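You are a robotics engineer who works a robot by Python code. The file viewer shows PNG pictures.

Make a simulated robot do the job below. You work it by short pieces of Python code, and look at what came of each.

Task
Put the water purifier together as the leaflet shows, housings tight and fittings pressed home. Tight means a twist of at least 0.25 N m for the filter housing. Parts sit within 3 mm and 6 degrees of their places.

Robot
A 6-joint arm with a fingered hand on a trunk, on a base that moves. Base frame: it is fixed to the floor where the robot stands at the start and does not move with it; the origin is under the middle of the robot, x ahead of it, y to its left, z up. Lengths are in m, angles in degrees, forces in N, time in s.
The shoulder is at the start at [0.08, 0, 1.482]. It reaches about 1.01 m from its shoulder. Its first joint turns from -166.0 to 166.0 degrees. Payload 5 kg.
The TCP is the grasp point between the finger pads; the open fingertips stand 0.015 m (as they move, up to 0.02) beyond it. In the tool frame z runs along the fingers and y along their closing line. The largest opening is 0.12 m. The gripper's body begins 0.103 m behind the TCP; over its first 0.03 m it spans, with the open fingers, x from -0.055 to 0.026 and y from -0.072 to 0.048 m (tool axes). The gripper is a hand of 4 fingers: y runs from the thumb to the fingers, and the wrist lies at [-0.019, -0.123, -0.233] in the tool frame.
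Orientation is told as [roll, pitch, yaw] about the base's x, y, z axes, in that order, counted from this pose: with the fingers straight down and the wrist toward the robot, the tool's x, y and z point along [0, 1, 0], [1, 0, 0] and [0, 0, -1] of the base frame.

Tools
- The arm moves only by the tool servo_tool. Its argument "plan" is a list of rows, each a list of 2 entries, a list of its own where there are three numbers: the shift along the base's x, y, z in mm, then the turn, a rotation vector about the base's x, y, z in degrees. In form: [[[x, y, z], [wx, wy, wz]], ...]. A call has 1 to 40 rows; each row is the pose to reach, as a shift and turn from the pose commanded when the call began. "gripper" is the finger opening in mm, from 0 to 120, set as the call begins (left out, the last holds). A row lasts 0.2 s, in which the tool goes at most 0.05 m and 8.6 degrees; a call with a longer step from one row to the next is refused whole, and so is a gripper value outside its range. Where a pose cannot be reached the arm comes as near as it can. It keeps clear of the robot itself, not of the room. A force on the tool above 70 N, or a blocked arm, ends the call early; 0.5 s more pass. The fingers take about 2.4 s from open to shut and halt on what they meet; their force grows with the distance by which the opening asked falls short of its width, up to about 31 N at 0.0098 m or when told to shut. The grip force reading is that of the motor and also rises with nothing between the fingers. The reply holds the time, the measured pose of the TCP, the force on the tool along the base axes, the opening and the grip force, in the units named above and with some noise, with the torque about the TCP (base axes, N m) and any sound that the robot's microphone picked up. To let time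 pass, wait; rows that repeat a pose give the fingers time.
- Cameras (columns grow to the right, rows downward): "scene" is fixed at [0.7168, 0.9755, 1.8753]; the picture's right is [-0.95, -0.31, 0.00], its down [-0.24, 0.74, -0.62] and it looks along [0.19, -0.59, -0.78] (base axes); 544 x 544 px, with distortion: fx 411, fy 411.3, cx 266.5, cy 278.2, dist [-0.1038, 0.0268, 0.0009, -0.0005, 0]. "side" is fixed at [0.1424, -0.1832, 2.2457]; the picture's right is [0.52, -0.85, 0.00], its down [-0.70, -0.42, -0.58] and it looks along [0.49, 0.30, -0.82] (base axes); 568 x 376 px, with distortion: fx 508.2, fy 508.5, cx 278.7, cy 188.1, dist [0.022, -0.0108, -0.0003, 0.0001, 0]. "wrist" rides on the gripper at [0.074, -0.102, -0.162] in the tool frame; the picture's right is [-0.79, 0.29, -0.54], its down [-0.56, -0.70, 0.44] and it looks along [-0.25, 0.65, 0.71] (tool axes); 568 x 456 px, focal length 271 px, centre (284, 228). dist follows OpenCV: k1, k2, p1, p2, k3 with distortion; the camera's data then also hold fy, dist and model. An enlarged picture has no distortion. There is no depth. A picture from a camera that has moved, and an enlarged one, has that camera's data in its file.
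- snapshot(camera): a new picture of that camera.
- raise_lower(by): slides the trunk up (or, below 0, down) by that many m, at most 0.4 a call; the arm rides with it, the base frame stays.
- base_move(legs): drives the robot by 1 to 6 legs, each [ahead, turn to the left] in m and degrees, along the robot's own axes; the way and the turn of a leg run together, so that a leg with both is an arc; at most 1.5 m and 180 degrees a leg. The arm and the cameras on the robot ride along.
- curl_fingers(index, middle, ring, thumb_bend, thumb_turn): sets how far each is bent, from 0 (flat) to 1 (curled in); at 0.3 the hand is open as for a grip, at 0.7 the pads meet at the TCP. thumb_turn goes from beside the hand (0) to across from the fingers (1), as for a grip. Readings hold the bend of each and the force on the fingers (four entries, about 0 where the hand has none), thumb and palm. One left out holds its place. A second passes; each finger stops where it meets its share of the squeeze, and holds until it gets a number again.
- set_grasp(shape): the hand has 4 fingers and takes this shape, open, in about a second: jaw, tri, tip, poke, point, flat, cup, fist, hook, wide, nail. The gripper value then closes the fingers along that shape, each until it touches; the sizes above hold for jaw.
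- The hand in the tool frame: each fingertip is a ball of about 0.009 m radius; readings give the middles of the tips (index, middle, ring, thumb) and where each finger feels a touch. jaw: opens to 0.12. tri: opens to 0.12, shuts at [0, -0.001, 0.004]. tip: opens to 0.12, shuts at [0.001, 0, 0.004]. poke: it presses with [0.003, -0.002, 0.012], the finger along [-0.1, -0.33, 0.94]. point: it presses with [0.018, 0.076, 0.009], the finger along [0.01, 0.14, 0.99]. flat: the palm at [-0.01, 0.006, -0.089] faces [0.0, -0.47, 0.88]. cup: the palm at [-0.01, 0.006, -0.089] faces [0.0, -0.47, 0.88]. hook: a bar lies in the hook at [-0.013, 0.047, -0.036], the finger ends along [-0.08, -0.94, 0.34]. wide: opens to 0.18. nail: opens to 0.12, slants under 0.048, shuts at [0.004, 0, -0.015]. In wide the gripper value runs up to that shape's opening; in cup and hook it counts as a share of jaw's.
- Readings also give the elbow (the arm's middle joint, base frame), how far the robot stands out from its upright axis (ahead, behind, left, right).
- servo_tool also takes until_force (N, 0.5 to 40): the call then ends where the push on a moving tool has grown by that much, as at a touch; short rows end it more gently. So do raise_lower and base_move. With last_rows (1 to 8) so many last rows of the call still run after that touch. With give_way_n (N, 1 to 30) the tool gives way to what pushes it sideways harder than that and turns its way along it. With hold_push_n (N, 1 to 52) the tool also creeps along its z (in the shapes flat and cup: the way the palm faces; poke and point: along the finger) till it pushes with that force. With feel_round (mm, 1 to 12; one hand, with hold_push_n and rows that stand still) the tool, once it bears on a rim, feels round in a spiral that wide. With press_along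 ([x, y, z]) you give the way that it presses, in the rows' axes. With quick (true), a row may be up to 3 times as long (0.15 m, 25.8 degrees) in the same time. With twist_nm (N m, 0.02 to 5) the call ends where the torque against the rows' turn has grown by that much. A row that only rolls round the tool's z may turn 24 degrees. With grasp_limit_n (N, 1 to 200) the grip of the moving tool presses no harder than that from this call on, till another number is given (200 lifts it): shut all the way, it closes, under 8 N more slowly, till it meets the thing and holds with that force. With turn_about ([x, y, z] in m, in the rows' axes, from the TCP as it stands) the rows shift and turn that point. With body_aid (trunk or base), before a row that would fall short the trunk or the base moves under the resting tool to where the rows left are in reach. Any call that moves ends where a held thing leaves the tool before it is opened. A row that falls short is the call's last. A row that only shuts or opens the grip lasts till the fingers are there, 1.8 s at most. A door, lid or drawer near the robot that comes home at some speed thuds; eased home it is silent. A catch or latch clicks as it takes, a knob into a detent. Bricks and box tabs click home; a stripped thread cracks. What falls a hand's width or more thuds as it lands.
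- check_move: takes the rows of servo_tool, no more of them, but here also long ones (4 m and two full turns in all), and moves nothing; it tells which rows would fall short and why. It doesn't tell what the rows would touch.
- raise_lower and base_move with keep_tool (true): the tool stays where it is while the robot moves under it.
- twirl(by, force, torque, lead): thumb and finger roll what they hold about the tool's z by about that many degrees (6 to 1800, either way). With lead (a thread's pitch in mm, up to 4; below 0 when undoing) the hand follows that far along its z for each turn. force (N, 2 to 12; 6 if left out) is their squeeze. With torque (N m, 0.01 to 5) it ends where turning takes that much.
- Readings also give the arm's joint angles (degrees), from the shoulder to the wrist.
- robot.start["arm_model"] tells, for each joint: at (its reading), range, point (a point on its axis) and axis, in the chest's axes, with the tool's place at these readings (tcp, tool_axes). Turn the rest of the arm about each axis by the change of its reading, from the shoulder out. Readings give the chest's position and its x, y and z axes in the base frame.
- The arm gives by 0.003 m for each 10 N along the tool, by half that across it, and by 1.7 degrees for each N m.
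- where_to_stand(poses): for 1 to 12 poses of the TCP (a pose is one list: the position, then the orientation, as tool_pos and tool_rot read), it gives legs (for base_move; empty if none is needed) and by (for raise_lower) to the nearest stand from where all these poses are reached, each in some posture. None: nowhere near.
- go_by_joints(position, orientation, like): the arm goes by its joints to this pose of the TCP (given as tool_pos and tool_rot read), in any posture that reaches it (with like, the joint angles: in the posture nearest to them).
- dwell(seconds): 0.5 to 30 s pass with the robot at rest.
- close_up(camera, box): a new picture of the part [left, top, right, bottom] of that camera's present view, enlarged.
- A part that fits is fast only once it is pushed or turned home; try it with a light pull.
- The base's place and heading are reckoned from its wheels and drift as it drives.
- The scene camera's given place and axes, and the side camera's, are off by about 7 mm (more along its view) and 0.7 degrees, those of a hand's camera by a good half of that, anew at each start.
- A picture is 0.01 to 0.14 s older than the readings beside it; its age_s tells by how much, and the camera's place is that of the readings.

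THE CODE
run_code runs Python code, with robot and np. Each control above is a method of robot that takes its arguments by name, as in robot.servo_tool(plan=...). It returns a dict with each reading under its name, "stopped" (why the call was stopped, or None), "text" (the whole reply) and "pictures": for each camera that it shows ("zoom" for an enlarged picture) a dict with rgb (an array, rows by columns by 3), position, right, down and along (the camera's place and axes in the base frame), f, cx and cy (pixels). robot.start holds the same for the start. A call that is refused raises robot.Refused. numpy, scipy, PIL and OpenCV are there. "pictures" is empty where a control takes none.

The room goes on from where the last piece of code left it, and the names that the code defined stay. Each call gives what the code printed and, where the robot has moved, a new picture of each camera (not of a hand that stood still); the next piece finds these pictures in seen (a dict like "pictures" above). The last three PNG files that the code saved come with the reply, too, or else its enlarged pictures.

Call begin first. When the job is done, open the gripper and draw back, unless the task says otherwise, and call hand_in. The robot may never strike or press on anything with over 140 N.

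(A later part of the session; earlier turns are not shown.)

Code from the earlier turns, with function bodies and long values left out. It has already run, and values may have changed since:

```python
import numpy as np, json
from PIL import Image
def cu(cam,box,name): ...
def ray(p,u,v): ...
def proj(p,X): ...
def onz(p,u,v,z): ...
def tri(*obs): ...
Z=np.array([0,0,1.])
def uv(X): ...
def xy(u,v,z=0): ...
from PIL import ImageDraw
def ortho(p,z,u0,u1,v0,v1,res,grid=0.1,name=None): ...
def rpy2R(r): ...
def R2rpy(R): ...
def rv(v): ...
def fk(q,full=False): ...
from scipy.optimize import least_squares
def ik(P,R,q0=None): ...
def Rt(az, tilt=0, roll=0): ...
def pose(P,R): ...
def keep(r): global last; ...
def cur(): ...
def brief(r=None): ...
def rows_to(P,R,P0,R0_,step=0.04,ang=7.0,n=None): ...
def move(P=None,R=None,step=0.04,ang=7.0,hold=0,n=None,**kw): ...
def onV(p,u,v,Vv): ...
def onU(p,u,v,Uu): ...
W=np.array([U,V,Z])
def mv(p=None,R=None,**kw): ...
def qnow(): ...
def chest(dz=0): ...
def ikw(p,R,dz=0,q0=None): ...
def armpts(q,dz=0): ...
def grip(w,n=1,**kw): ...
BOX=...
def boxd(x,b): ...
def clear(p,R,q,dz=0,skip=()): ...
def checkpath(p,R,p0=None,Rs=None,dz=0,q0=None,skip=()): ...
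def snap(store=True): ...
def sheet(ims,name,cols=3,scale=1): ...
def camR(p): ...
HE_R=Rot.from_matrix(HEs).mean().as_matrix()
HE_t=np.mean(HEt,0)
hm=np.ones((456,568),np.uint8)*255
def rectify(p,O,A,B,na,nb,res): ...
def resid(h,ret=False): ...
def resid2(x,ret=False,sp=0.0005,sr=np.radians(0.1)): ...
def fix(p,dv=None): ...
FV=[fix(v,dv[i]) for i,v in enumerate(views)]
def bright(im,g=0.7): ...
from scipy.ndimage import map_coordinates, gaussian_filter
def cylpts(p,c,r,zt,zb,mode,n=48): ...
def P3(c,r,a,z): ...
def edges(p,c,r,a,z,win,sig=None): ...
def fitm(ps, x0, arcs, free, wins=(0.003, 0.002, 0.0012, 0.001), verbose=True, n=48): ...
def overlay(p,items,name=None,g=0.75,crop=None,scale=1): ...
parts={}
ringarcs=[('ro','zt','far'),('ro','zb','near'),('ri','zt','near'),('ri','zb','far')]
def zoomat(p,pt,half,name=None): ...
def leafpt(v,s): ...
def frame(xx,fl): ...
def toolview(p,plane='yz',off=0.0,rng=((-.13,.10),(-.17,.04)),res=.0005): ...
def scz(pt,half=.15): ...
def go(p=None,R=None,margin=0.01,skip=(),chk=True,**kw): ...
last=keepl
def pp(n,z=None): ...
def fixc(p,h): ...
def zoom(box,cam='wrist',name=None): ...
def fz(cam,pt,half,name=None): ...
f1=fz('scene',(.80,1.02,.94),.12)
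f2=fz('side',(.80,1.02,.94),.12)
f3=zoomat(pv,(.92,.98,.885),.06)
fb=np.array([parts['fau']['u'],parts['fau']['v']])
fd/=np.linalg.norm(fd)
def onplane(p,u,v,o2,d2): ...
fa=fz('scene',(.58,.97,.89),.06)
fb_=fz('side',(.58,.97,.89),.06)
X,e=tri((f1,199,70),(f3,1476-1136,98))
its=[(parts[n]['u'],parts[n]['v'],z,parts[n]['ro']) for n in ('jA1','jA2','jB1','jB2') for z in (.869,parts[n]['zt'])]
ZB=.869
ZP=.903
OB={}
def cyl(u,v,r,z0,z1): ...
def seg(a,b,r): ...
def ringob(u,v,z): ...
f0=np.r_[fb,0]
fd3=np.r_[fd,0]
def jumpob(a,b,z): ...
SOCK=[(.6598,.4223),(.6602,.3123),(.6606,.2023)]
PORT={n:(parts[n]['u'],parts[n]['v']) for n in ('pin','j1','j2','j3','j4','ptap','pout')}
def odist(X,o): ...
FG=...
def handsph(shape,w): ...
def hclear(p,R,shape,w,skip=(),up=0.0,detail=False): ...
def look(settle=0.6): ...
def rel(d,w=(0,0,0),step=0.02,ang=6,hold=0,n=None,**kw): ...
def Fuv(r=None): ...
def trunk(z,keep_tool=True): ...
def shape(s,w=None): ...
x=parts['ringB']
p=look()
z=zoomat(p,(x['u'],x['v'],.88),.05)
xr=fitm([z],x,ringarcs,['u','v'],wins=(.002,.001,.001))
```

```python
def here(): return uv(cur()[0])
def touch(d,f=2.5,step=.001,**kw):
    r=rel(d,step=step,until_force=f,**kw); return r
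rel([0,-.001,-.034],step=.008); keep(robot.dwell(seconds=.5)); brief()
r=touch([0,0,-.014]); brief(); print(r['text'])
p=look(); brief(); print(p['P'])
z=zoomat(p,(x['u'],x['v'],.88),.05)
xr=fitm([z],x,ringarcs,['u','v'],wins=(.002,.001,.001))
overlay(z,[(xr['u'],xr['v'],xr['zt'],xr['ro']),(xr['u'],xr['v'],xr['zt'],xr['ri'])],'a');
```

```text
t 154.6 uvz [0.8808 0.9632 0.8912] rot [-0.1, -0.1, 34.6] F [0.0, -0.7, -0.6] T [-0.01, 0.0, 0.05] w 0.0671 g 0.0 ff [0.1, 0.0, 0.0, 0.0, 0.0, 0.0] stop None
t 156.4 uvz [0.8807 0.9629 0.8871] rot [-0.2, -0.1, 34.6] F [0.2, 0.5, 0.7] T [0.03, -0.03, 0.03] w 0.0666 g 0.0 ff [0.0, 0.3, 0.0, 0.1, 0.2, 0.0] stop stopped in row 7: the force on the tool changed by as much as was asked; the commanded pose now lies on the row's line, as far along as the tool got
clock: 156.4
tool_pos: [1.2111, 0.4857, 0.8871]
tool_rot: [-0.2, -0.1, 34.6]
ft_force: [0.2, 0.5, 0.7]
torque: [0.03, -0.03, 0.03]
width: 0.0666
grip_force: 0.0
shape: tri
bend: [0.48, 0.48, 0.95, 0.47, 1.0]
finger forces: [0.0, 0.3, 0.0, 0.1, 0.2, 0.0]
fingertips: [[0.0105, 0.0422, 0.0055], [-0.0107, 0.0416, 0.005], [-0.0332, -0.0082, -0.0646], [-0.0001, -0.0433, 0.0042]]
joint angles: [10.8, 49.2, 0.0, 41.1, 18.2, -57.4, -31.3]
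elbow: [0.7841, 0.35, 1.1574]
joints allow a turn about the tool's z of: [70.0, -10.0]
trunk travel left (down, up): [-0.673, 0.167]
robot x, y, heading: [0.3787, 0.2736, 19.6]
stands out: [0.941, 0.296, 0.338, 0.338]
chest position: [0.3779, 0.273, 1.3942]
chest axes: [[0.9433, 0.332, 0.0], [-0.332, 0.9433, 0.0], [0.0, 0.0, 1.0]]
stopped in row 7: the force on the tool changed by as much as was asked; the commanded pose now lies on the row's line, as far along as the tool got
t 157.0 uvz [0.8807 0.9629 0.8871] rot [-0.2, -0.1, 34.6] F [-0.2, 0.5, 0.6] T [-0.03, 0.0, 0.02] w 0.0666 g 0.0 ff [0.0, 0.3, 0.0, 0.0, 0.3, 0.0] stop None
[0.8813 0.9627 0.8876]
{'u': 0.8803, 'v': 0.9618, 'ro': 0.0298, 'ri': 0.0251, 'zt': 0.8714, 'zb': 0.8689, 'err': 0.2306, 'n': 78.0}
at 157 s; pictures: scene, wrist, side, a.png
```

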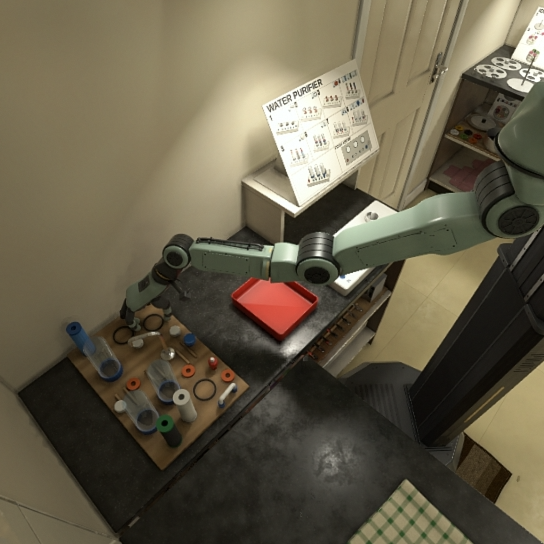

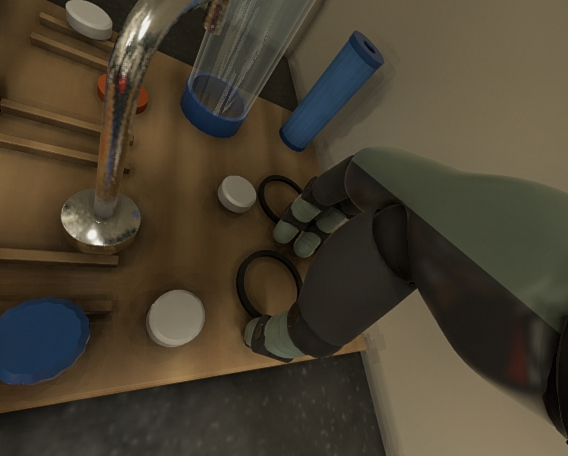

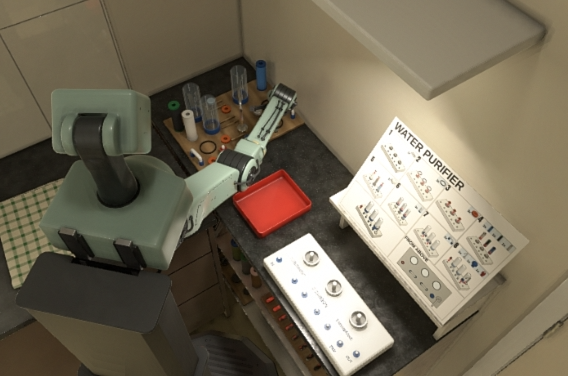

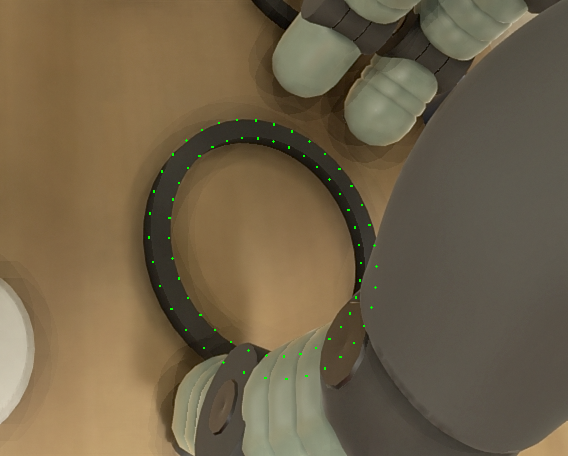

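```python
rel([0,0,-.0005]); 
r=grip(45,3,grasp_limit_n=4); brief(); print(r['fingertips'])
r=keep(robot.dwell(seconds=.7)); brief(); print(r['fingertips'])
z0=zoomat(look(),(x['u'],x['v'],.88),.05)
rel([0,0,.016],step=.004); p=look(); brief(); print(last['fingertips'])
z=zoomat(p,(x['u'],x['v'],.885),.05)
sheet([bright(z0['rgb']),bright(z['rgb']),bright(fz('scene',(.88,.96,.89),.06)['rgb'])],'a',3)
```

```text
t 159.2 uvz [0.8809 0.9617 0.8876] rot [-0.2, -0.1, 34.6] F [0.6, 0.7, 0.5] T [-0.01, -0.02, 0.01] w 0.0475 g 4.5 ff [0.7, 0.6, 0.0, 0.1, 1.1, 0.0] stop None
[[0.0116, 0.0299, 0.0041], [-0.011, 0.031, 0.004], [-0.0337, -0.0073, -0.0689], [-0.0001, -0.033, 0.0026]]
t 159.9 uvz [0.8801 0.9619 0.8876] rot [-0.2, -0.1, 34.6] F [0.6, 0.1, 2.0] T [0.04, 0.01, -0.01] w 0.0449 g 1.3 ff [0.9, 0.8, 0.0, 0.0, 1.0, 0.1] stop None
[[0.0103, 0.0288, 0.0034], [-0.011, 0.031, 0.004], [-0.0332, -0.0074, -0.0727], [-0.0001, -0.033, 0.0026]]
t 162.2 uvz [0.8801 0.9619 0.8949] rot [-0.1, -0.1, 34.6] F [-0.9, -0.4, 0.2] T [0.03, 0.03, 0.03] w 0.0458 g 0.1 ff [0.0, 0.0, 0.0, 0.1, 0.0, 0.0] stop None
[[0.0118, 0.0309, 0.004], [-0.0115, 0.0311, 0.005], [-0.0331, -0.0076, -0.0649], [0.0001, -0.0325, 0.0029]]
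at 162 s; pictures: scene, wrist, side, a.png
```

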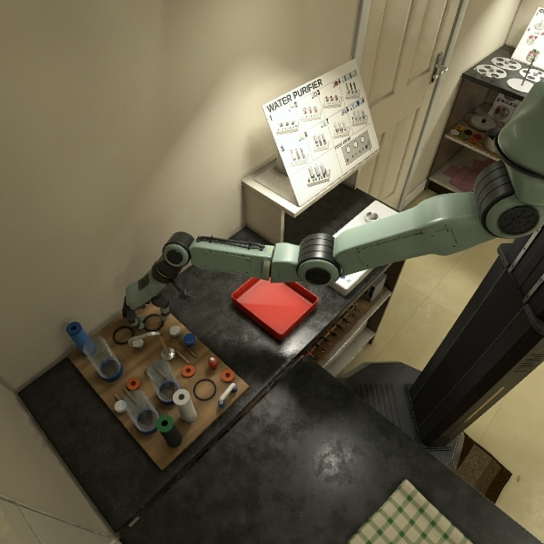

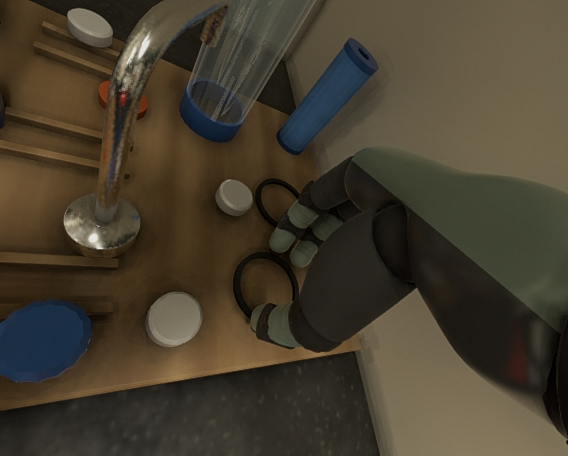

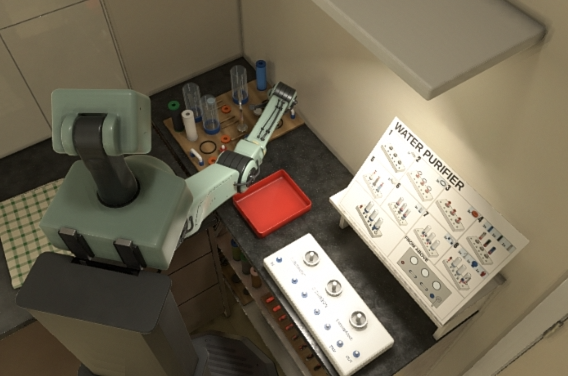

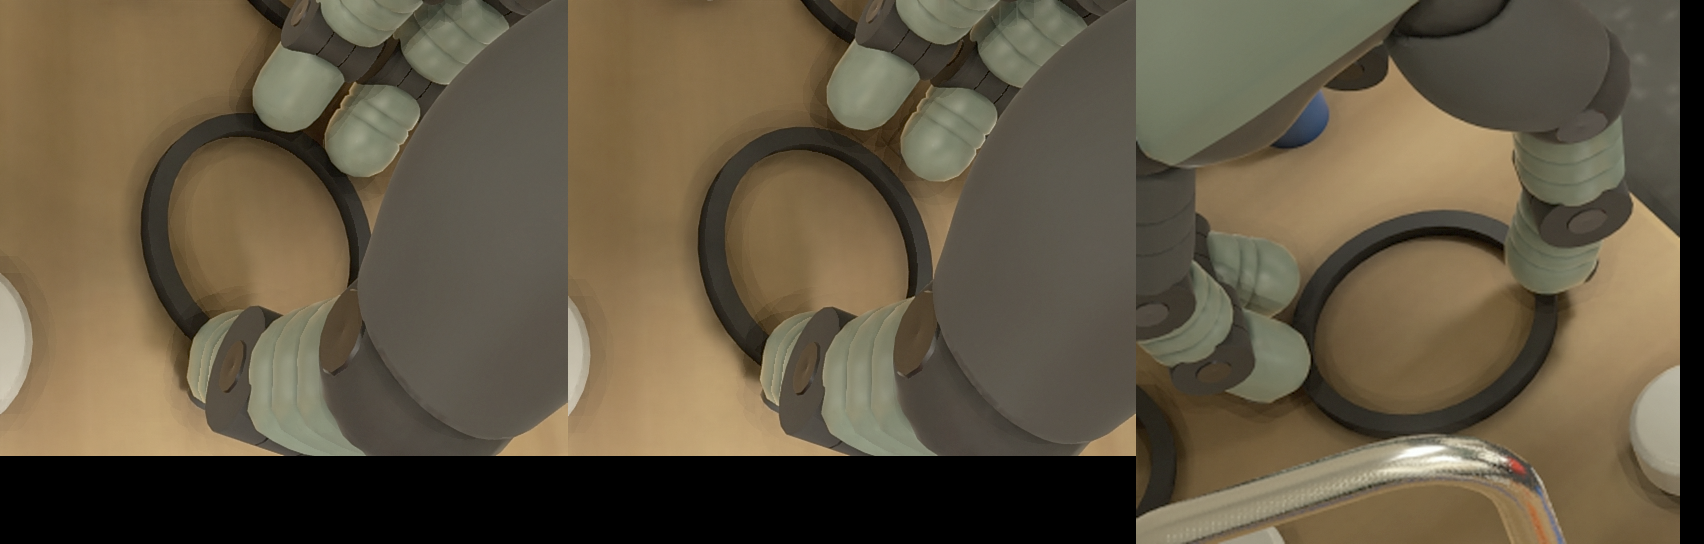

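```python
print(last['stopped'])
rel([0,0,.02],step=.01)
rel([-.02,-.06,.06],step=.03)
print(hclear(here(),Rt(60),'nail',115,detail=True))
keep(robot.set_grasp(shape='nail'))
for w in (66,62,58,54,50,46,61):
    grip(w,2); keep(robot.dwell(seconds=.5)); print(w,last['width'],last['fingertips'][0],last['fingertips'][3])
print(hclear((.8795,.9615,.877),Rt(60),'nail',62,skip=('ringB','board'),up=.1,detail=True))
go((.8795,.9615,.905),Rt(60),step=.02); p=look()
z=zoomat(p,(x['u'],x['v'],.88),.05)
xr=fitm([z],dict(x,zt=.873,zb=.8695),ringarcs,['u','v'],wins=(.003,.002,.001,.001)); print(p['P'])
overlay(z,[(xr['u'],xr['v'],xr['zt'],xr['ro']),(xr['u'],xr['v'],xr['zt'],xr['ri'])],'a');
```

```text
None
[('wall', 40.8), ('jB', 77.5), ('ringB', 86.1)]
66 0.0696 [0.0008, 0.0374, 0.0021] [0.0005, -0.0405, 0.0027]
62 0.0623 [0.0002, 0.0399, -0.0024] [0.0007, -0.0404, -0.0052]
58 0.0581 [0.0005, 0.0383, -0.0067] [0.001, -0.0386, -0.0081]
54 0.0537 [0.0023, 0.0361, -0.0106] [0.0003, -0.0379, -0.0103]
50 0.0501 [0.0026, 0.0339, -0.0129] [0.0019, -0.0347, -0.0152]
46 0.0475 [0.0027, 0.0327, -0.0152] [0.0023, -0.0332, -0.0168]
61 0.061 [0.0002, 0.039, -0.0043] [0.0, -0.0394, -0.0053]
[('jB', 9.7), ('ringC', 11.7), ('top', 13.5)]
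{'u': 0.879, 'v': 0.9607, 'ro': 0.0298, 'ri': 0.0251, 'zt': 0.873, 'zb': 0.8695, 'err': 0.086, 'n': 85.0}
[0.8796 0.9606 0.9055]
at 179 s; pictures: scene, wrist, side, a.png
```

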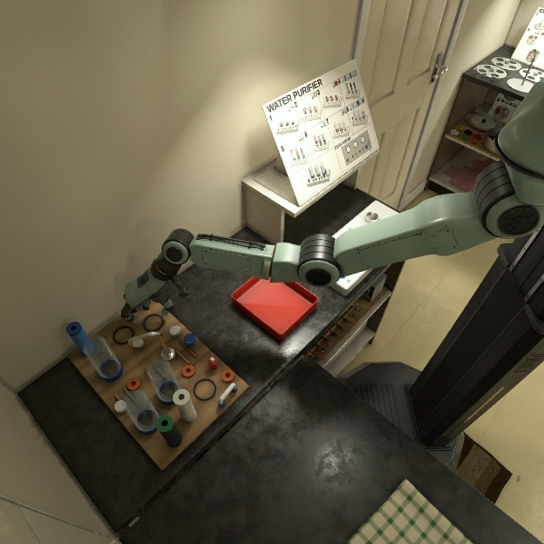

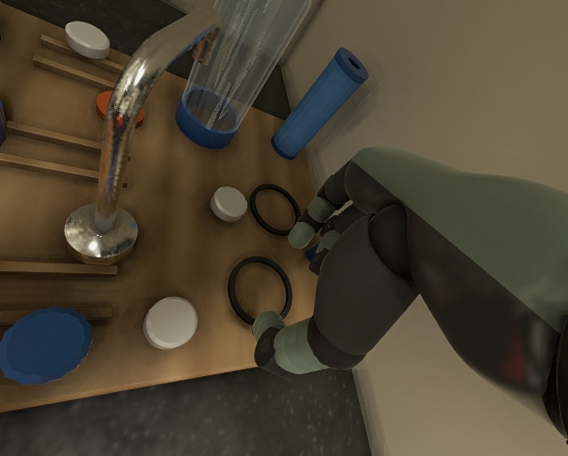

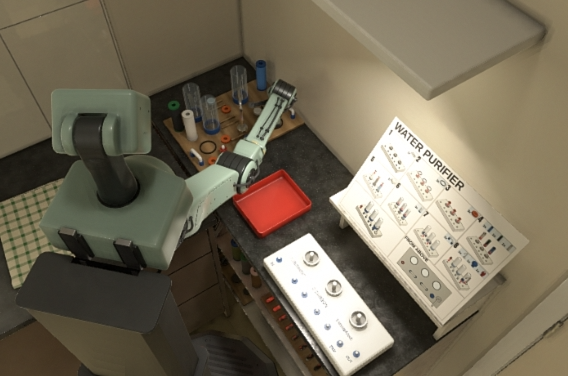

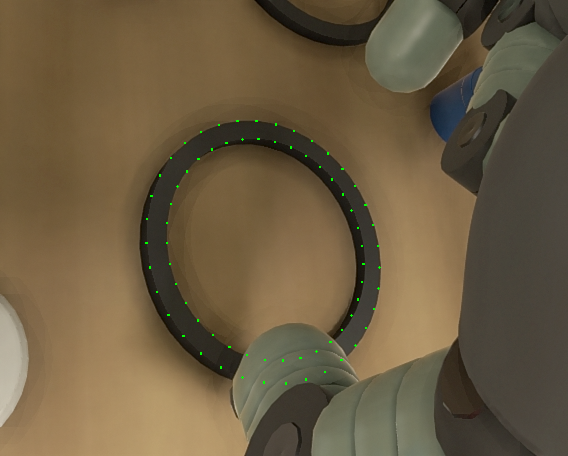

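```python
def tipsz(): 
    t=np.array(last['fingertips']); return (t[[0,3]]*1000).round(1).tolist()
grip(57,2); keep(robot.dwell(seconds=.5)); print(last['width'],tipsz())
rel([0,0,-.025],step=.008); 
r=touch([0,0,-.016],f=3); brief(); print(tipsz())
p=look(); z0=zoomat(p,(x['u'],x['v'],.88),.05); print(p['P']); s0=fz('scene',(.88,.96,.88),.05)
r=rel([0,0,-.002],n=2); keep(robot.dwell(seconds=.5)); brief(); print(tipsz())
p=look(); z1_=zoomat(p,(x['u'],x['v'],.88),.05)
sheet([bright(z0['rgb']),bright(z1_['rgb']),bright(s0['rgb'])],'a',3)
```

```text
0.0571 [[0.6, 37.3, -7.7], [0.7, -38.5, -8.5]]
t 183.4 uvz [0.8801 0.96   0.8754] rot [0.0, -0.1, 34.0] F [-0.5, -0.1, 1.5] T [0.04, -0.04, -0.01] w 0.0569 g 0.0 ff [1.5, 0.0, 0.1, 0.0, 0.2, 0.0] stop stopped in row 9: the force on the tool changed by as much as was asked; the commanded pose now lies on the row's line, as far along as the tool got
[[1.1, 37.0, -6.6], [0.9, -39.0, -9.4]]
[0.8796 0.962  0.875 ]
t 185.2 uvz [0.8795 0.9602 0.8752] rot [-0.1, -0.1, 34.0] F [0.5, -0.2, 4.5] T [-0.02, 0.0, 0.02] w 0.057 g 0.0 ff [2.0, 0.1, 0.1, 0.0, 2.2, 0.0] stop None
[[0.8, 37.7, -7.0], [0.6, -37.8, -9.0]]
at 186 s; pictures: scene, wrist, side, a.png
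```

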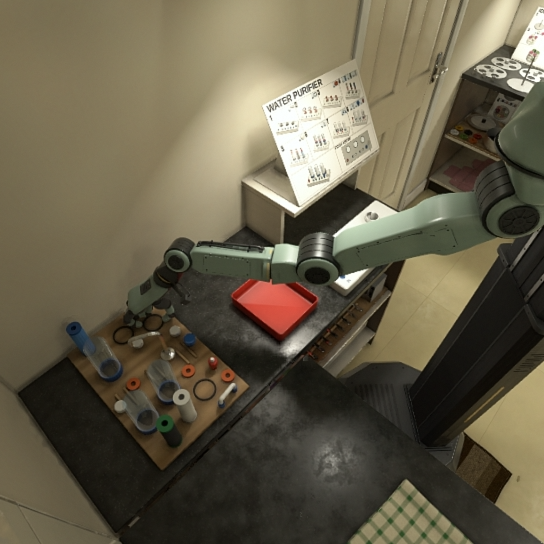

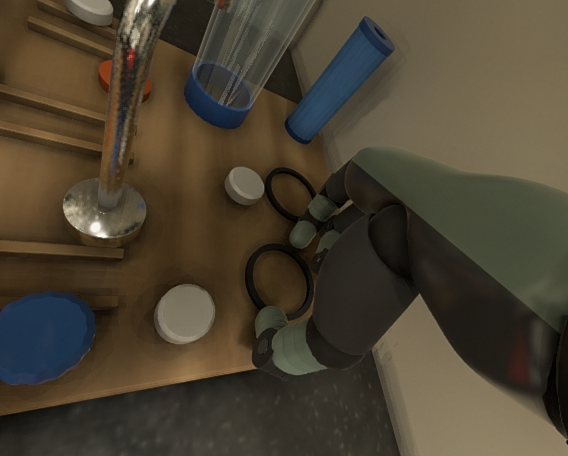

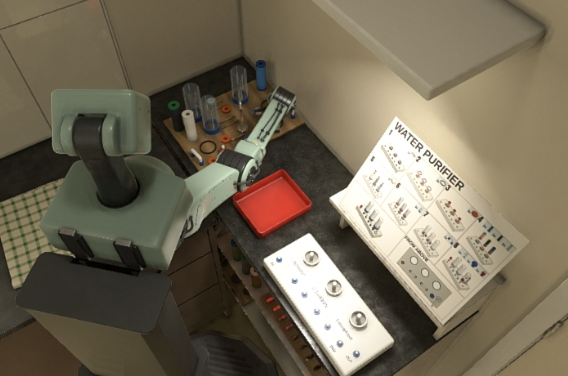

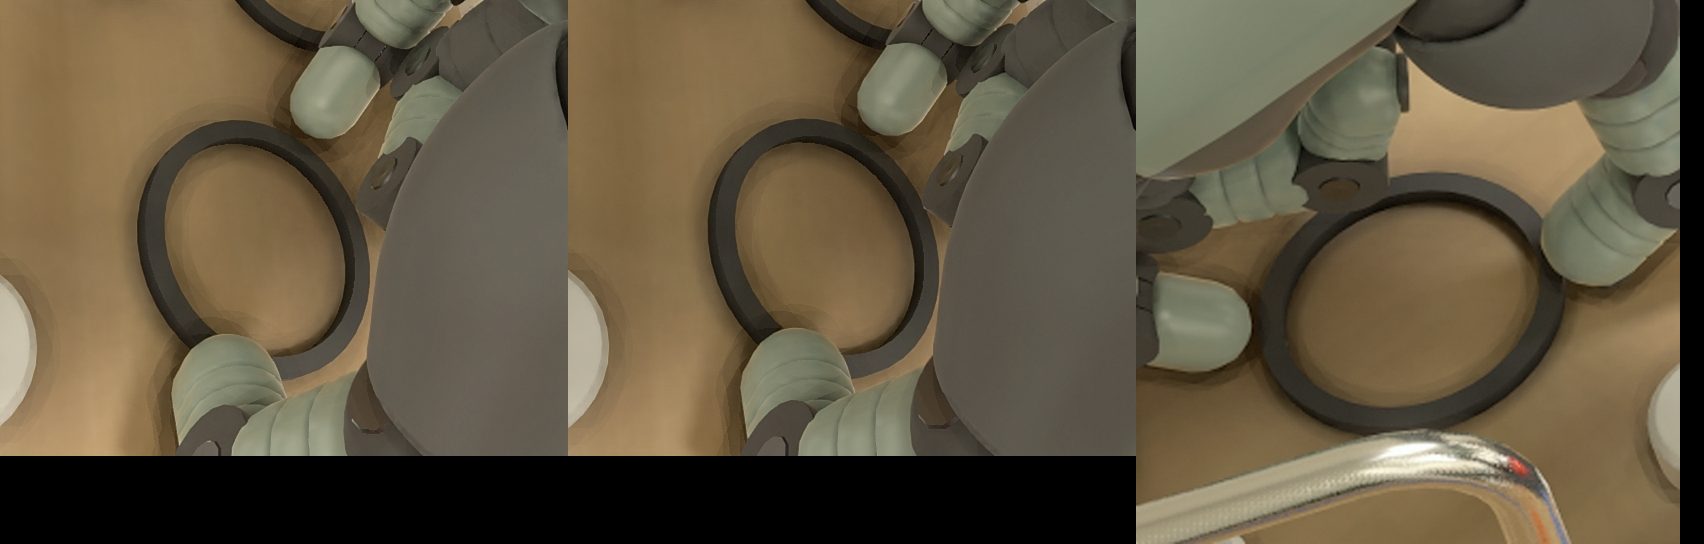

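```python
r=keep(robot.servo_tool(plan=[[[0,0,-1.5],[0,0,0]],[[0,0,-3],[0,0,0]],[[0,0,-3],[0,0,0]],[[0,0,-3],[0,0,0]]],gripper=53,grasp_limit_n=5)); keep(robot.dwell(seconds=.5)); brief(); print(tipsz())
p=look(); z0=zoomat(p,(x['u'],x['v'],.88),.05); s0=fz('scene',(.88,.96,.88),.05)
r=keep(robot.servo_tool(plan=[[[0,0,-1],[0,0,0]],[[0,0,-2],[0,0,0]],[[0,0,-2],[0,0,0]],[[0,0,-2],[0,0,0]]],gripper=49)); keep(robot.dwell(seconds=.5)); brief(); print(tipsz())
p=look(); z1_=zoomat(p,(x['u'],x['v'],.88),.05); s1=fz('scene',(.88,.96,.88),.05)
sheet([bright(i['rgb']) for i in (z0,s0,z1_,s1)],'a',2,.8)
```

```text
t 187.5 uvz [0.8794 0.962  0.8725] rot [0.0, 0.0, 34.0] F [-0.5, -0.3, 5.2] T [-0.03, 0.06, -0.03] w 0.0534 g 1.7 ff [1.5, 0.1, 0.1, 0.1, 3.1, 0.0] stop None
[[2.2, 34.3, -10.5], [0.8, -34.3, -11.1]]
t 189.7 uvz [0.8786 0.9623 0.8706] rot [0.0, -0.2, 34.1] F [1.2, -0.2, 5.2] T [0.01, -0.02, 0.0] w 0.0524 g 4.8 ff [5.0, 0.0, 0.1, 0.1, 3.9, 0.1] stop None
[[1.4, 34.2, -11.5], [1.1, -35.8, -12.5]]
at 190 s; pictures: scene, wrist, side, a.png
```

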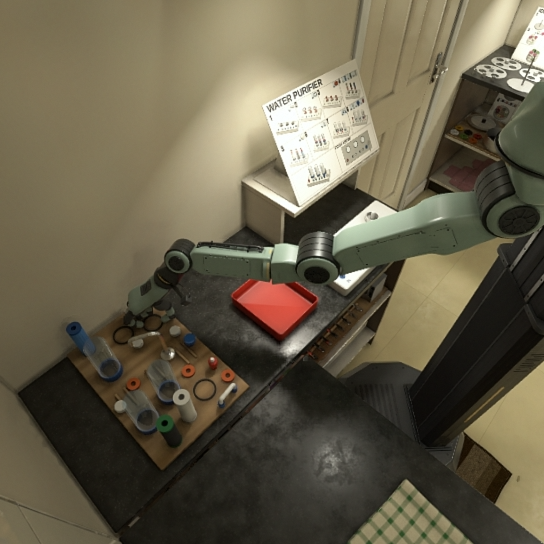

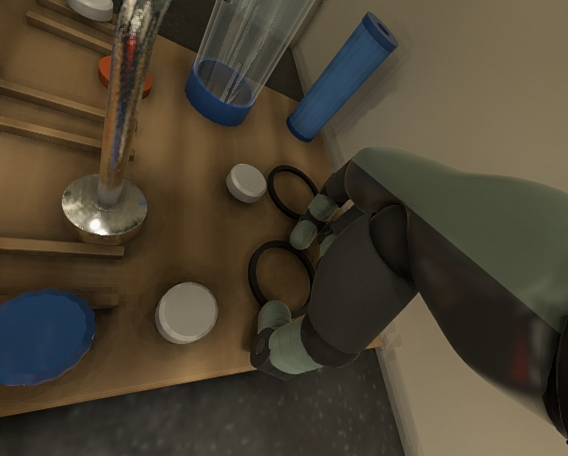

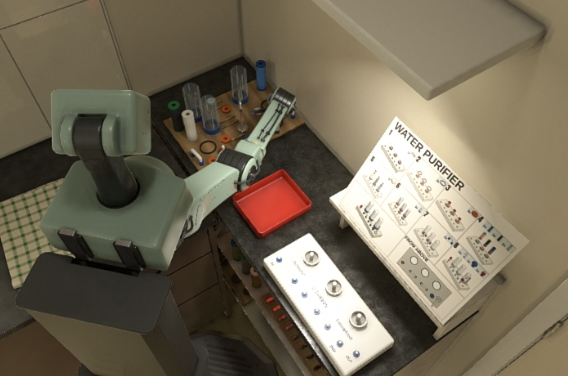

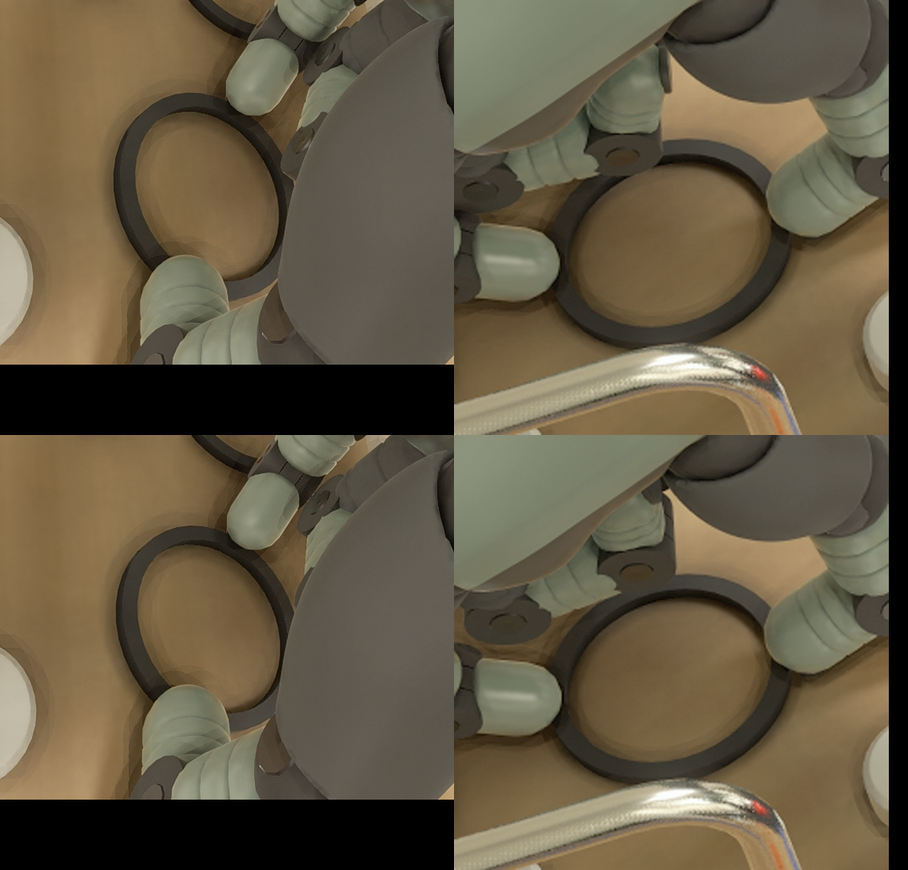

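```python
rel([0,0,.005],step=.001); brief(); print(tipsz())
rel([0,0,.02],step=.005); p=look(); brief(); print(tipsz(),p['P'])
z0=zoomat(p,(x['u'],x['v'],.895),.05); s0=fz('scene',(.88,.96,.895),.05)
sheet([bright(i['rgb']) for i in (z0,s0)],'a',2,.8)
```

```text
t 191.6 uvz [0.8794 0.9617 0.8726] rot [0.0, 0.0, 34.1] F [0.8, 0.4, -1.3] T [-0.01, 0.03, -0.02] w 0.0524 g 4.9 ff [2.5, 0.0, 0.1, 0.0, 2.6, 0.1] stop None
[[1.4, 34.2, -11.5], [1.2, -35.0, -12.3]]
t 193.5 uvz [0.8798 0.962  0.8931] rot [0.0, 0.0, 34.1] F [0.3, 1.2, 0.0] T [-0.01, -0.02, -0.01] w 0.0524 g 4.8 ff [2.4, 0.0, 0.0, 0.0, 2.5, 0.1] stop None
[[1.4, 34.2, -11.5], [2.2, -35.2, -12.6]] [0.8808 0.9629 0.8925]
at 193 s; pictures: scene, wrist, side, a.png
```

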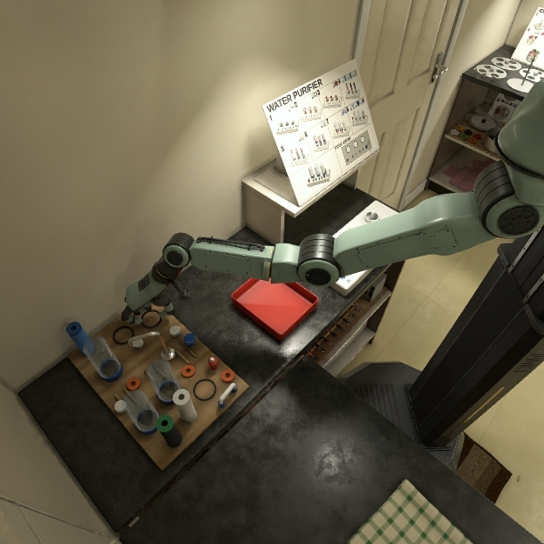

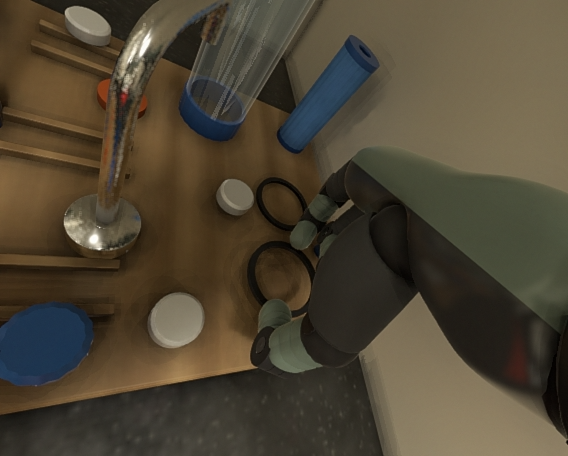

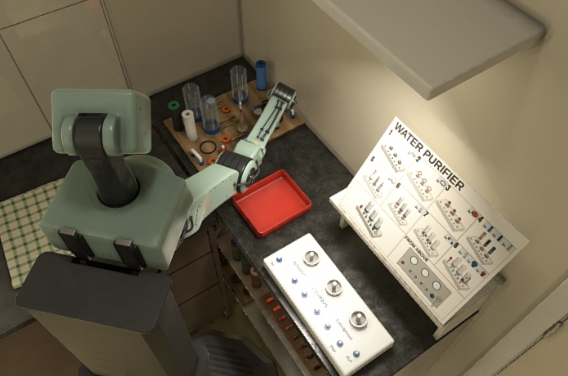

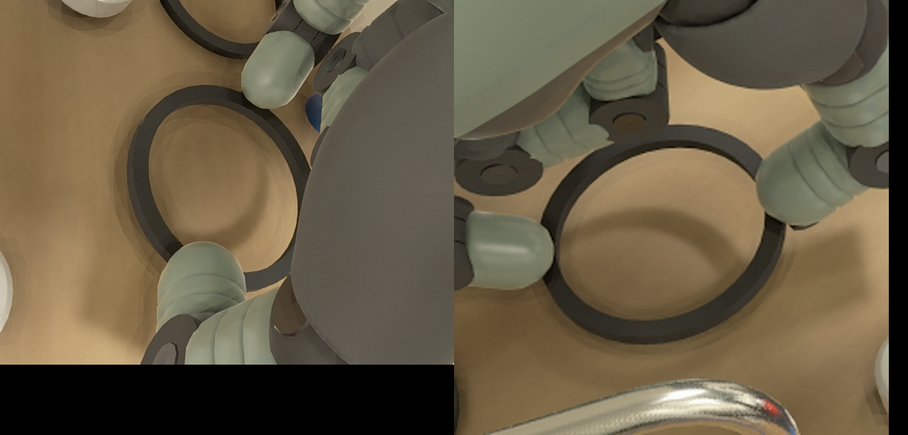

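```python
def P3(c,r,a,z):
    n=c[2:] if len(c)>2 else (0,0)
    ex=np.array([1,0,-n[0]]); ex=ex/np.linalg.norm(ex); N=np.array([n[0],n[1],1.]); N/=np.linalg.norm(N); ey=np.cross(N,ex)
    z0=c[4] if len(c)>4 else 0
    z=np.broadcast_to(z,a.shape)
    return (np.array([c[0],c[1],z0])+r*np.cos(a)[:,None]*ex+r*np.sin(a)[:,None]*ey+z[:,None]*N)@W
def cc(x): return (x['u'],x['v'],x.get('a',0),x.get('b',0),x.get('z',0))
def edges(p,c,r,a,z,win,pol=0):
    X=P3(c,r,a,z); q=proj(p,X); t=proj(p,P3(c,r,a+.01,z))-q; t/=np.linalg.norm(t,axis=1)[:,None]; nrm=np.c_[t[:,1],-t[:,0]]
    out=proj(p,P3(c,r+.001,a,z))-q; nrm*=np.sign((out*nrm).sum(1))[:,None]
    zc=(X.mean(0)-p['position'])@p['along']; wpx=max(1.5,win*p['f']/zc)
    s=np.linspace(-wpx,wpx,41); pts=q[:,None]+s[None,:,None]*nrm[:,None]
    if '_g' not in p: p['_g']=gaussian_filter((p['rgb'].astype(float)/255)**.8,(0.7,0.7,0))
    prof=np.stack([map_coordinates(p['_g'][...,k],[pts[...,1],pts[...,0]],order=3,prefilter=False,mode='nearest') for k in range(3)],-1)
    G=np.gradient(prof,axis=1)/(s[1]-s[0]); g=np.linalg.norm(G,axis=2)
    if pol: g=np.where(G.sum(2)*pol>0,g,0)
    k=g.argmax(1); ok=(k>0)&(k<40)&(g.max(1)>0.008)
    kk=np.clip(k,1,39); i=np.arange(len(a)); den=g[i,kk-1]-2*g[i,kk]+g[i,kk+1]; off=np.where(np.abs(den)>1e-9,.5*(g[i,kk-1]-g[i,kk+1])/np.where(den==0,1,den),0)
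    e=q+(s[kk]+np.clip(off,-1,1)*(s[1]-s[0]))[:,None]*nrm
    h,w=p['rgb'].shape[:2]; ok&=(e[:,0]>3)&(e[:,0]<w-4)&(e[:,1]>3)&(e[:,1]<h-4)
    if abs(p['f']-271.2)<1 and p.get('usemask',True): ok&=hm[np.clip(e[:,1].astype(int),0,455),np.clip(e[:,0].astype(int),0,567)]>0
    return e,nrm,ok,zc/p['f']
def fitm(ps,x0,arcs,free,wins=(.003,.002,.0012,.001),verbose=True,n=72,fs=.25,prior=None):
    x={k:v for k,v in x0.items() if k not in('err','n')}
    for win in wins:
        data=[]
        for p in ps:
            a0=np.arange(n)*2*np.pi/n; C=W@p['position']
            for arc in arcs:
                rk,zk,part=arc[:3]; pol=arc[3] if len(arc)>3 else 0
                near=(C[0]-x['u'])*np.cos(a0)+(C[1]-x['v'])*np.sin(a0)>x[rk]
                a=a0[near] if part=='near' else a0[~near] if part=='far' else a0
                if len(a)==0: continue
                e,nrm,ok,sc=edges(p,cc(x),x[rk],a,x[zk],win,pol)
                if ok.sum()>2 and sc>0: data.append((p,rk,zk,a[ok],e[ok],nrm[ok],sc))
        def f(y):
            xx=dict(x); xx.update(zip(free,y))
            return np.concatenate([((proj(p,P3(cc(xx),xx[rk],a,xx[zk]))-e)*nrm).sum(1)*sc*1000 for p,rk,zk,a,e,nrm,sc in data])
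        s=least_squares(f,[x[k] for k in free],loss='cauchy',f_scale=max(fs,win*150),x_scale=[.03 if k in 'ab' else .001 for k in free]); x.update(zip(free,s.x))
    x['err']=float(np.median(np.abs(s.fun))); x['n']=len(s.fun)
    if verbose: print({k:round(float(v),4) for k,v in x.items()})
    return x
def ov(p,xs,g=.75):
    im=Image.fromarray(bright(p['rgb'],g)); d=ImageDraw.Draw(im); a=np.arange(48)*2*np.pi/48
    for j,(x,arcs) in enumerate(xs):
        for arc in arcs:
            for x_,y_ in proj(p,P3(cc(x),x[arc[0]],a,x[arc[1]])): d.ellipse([x_-.6,y_-.6,x_+.6,y_+.6],fill=[(0,255,0),(255,0,255),(0,255,255)][j%3])
    return np.array(im)
RA=[('ro','zt','far',1),('ro','zb','near',1),('ri','zt','near',-1),('ri','zb','far',-1)]
RING=dict(ro=.0296,ri=.0254,zt=.0035,zb=0,a=0,b=0)
g0=fitm([z1_],dict(RING,u=.879,v=.961,z=.8695),RA,['u','v'])
g1=fitm([z0],dict(RING,u=p['P'][0],v=p['P'][1],z=p['P'][2]-.001),RA,['u','v','z','a','b'])
def intool(p,x): return (W@p['R']).T@(np.array([x['u'],x['v'],x['z']])-p['P'])
print(intool(p,g1))
del OB['ringB']
go((.875,.945,.98),step=.015); go((.76,.76,1.03),Rt(45),step=.02,ang=3); brief()
trunk(1.50); brief()
go((.67,.55,1.0),Rt(5),step=.02,ang=4); go((.6606,.2023,.985),Rt(-10),step=.02,ang=4); go((.6606,.2023,.955),step=.01); brief()
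p=look(); z=zoomat(p,(.6606,.2023,.935),.055); s0=fz('scene',(.66,.202,.935),.06)
sheet([bright(i['rgb']) for i in (z,s0)],'a',2)
```

```text
{'ro': 0.0296, 'ri': 0.0254, 'zt': 0.0035, 'zb': 0.0, 'a': 0.0, 'b': 0.0, 'u': 0.8796, 'v': 0.9631, 'z': 0.8695, 'err': 0.1745, 'n': 114.0}
{'ro': 0.0296, 'ri': 0.0254, 'zt': 0.0035, 'zb': 0.0, 'a': -0.0319, 'b': 0.0398, 'u': 0.8811, 'v': 0.9635, 'z': 0.8901, 'err': 0.1634, 'n': 117.0}
[0.     0.0007 0.0024]
t 198.1 uvz [0.759  0.7596 1.0294] rot [-0.1, 0.1, 19.6] F [0.1, 0.3, -0.2] T [0.0, 0.0, 0.0] w 0.0514 g 4.8 ff [3.0, 0.0, 0.0, 0.0, 3.0, 0.1] stop None
t 200.3 uvz [0.7589 0.7593 1.029 ] rot [-0.1, 0.1, 19.6] F [0.4, -0.9, -0.2] T [0.0, 0.01, -0.01] w 0.0519 g 5.4 ff [3.0, 0.1, 0.0, 0.1, 3.0, 0.1] stop None
t 208.1 uvz [0.6602 0.2029 0.9557] rot [-0.1, 0.0, -35.6] F [0.3, -1.4, 1.0] T [0.02, 0.01, -0.01] w 0.0519 g 5.7 ff [2.9, 0.0, 0.0, 0.0, 2.9, 0.0] stop None
at 209 s; pictures: scene, wrist, side, a.png
```

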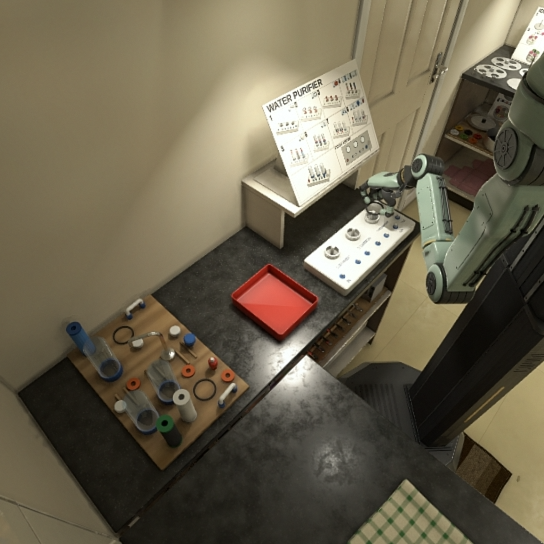

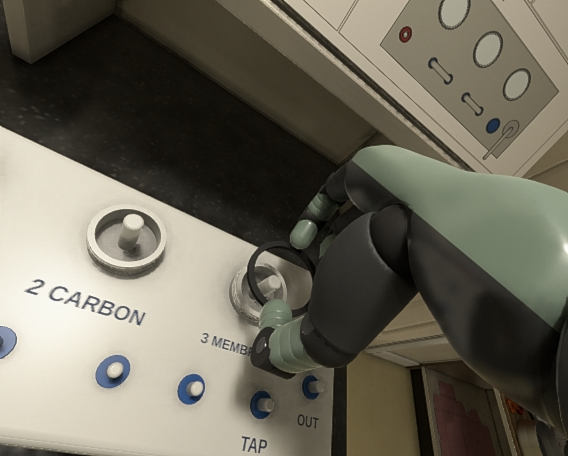

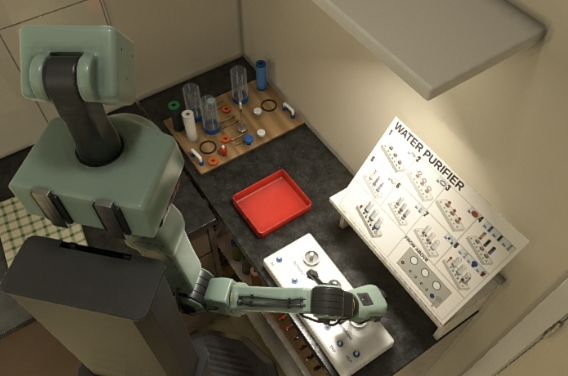

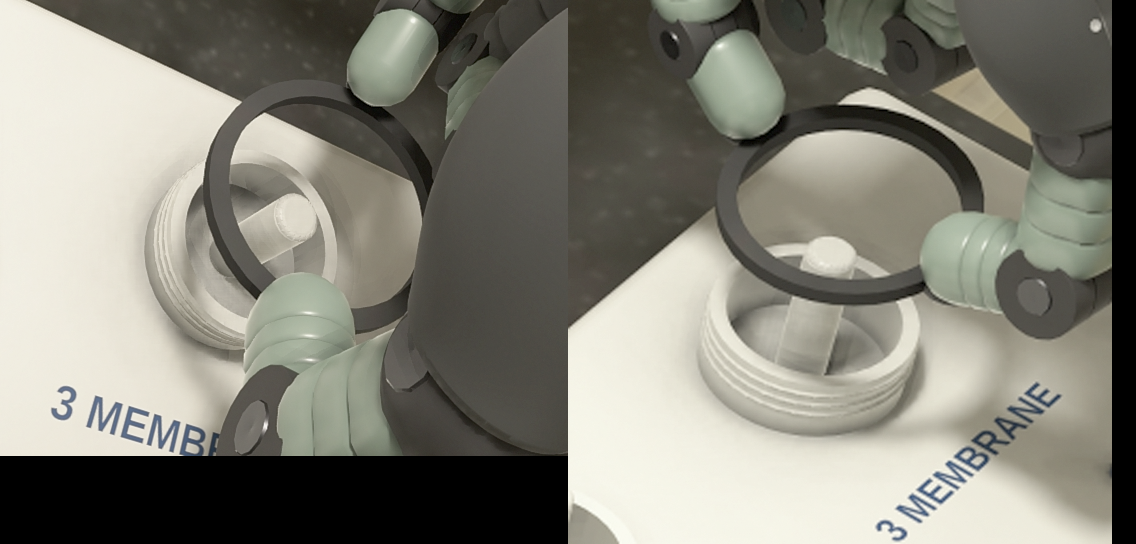

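```python
SK=dict(ri=.0222,ro=.025,rs=.006,zt=.0165,zb=0.001,zs=.0375,z=.903)
SA=[('ri','zt','all',1),('rs','zs','far')]
def shifted(p,d):
    q=dict(p); q['position']=p['position']+W.T@np.array(d,float); return q
def alignsock(p,i,arcs=None,verbose=True,wins=(.002,.0012,.0008)):
    x=fitm([p],dict(SK,u=SOCK[i][0],v=SOCK[i][1]),arcs or SA,['u','v'],wins=wins,verbose=False)
    d=np.array([SOCK[i][0]-x['u'],SOCK[i][1]-x['v'],0])
    if verbose: print('align',(d*1000).round(2),round(x['err'],2),x['n'])
    return shifted(p,d),d
def ringlook(i,z0=None,name='a',free=('u','v','z','a','b'),init=None):
    p=look(); c=(*SOCK[i],.92); z=zoomat(p,c,.045); s=fz('scene',c,.055)
    z,d=alignsock(z,i); s,_=alignsock(s,i)
    P=p['P']+d
    x=fitm([z,s],init or dict(RING,u=P[0],v=P[1],z=P[2]-.002 if z0 is None else z0),RA,list(free),wins=(.003,.002,.001,.0007))
    sk=dict(SK,u=SOCK[i][0],v=SOCK[i][1])
    sheet([ov(q,[(x,RA[:1]+RA[2:3]),(sk,SA)]) for q in (z,s)],name,2)
    off=np.array([x['u']-SOCK[i][0],x['v']-SOCK[i][1]]); print('ring off mm',(off*1000).round(2),'z',round(x['z'],4),'tilt',np.degrees([x['a'],x['b']]).round(1),'tool',P)
    return x,off
rel([0,0,-.028],step=.007)
xr,off=ringlook(2)
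```

```text
align [-0.08  0.98  0.  ] 0.28 66
align [-0.01  0.62  0.  ] 0.21 45
{'ro': 0.0296, 'ri': 0.0254, 'zt': 0.0035, 'zb': 0.0, 'a': 0.0255, 'b': 0.1286, 'u': 0.6596, 'v': 0.2055, 'z': 0.9276, 'err': 0.2386, 'n': 209.0}
ring off mm [-1.02  3.17] z 0.9276 tilt [1.5 7.4] tool [0.6598 0.2049 0.9275]
at 210 s; pictures: scene, wrist, side, a.png
```

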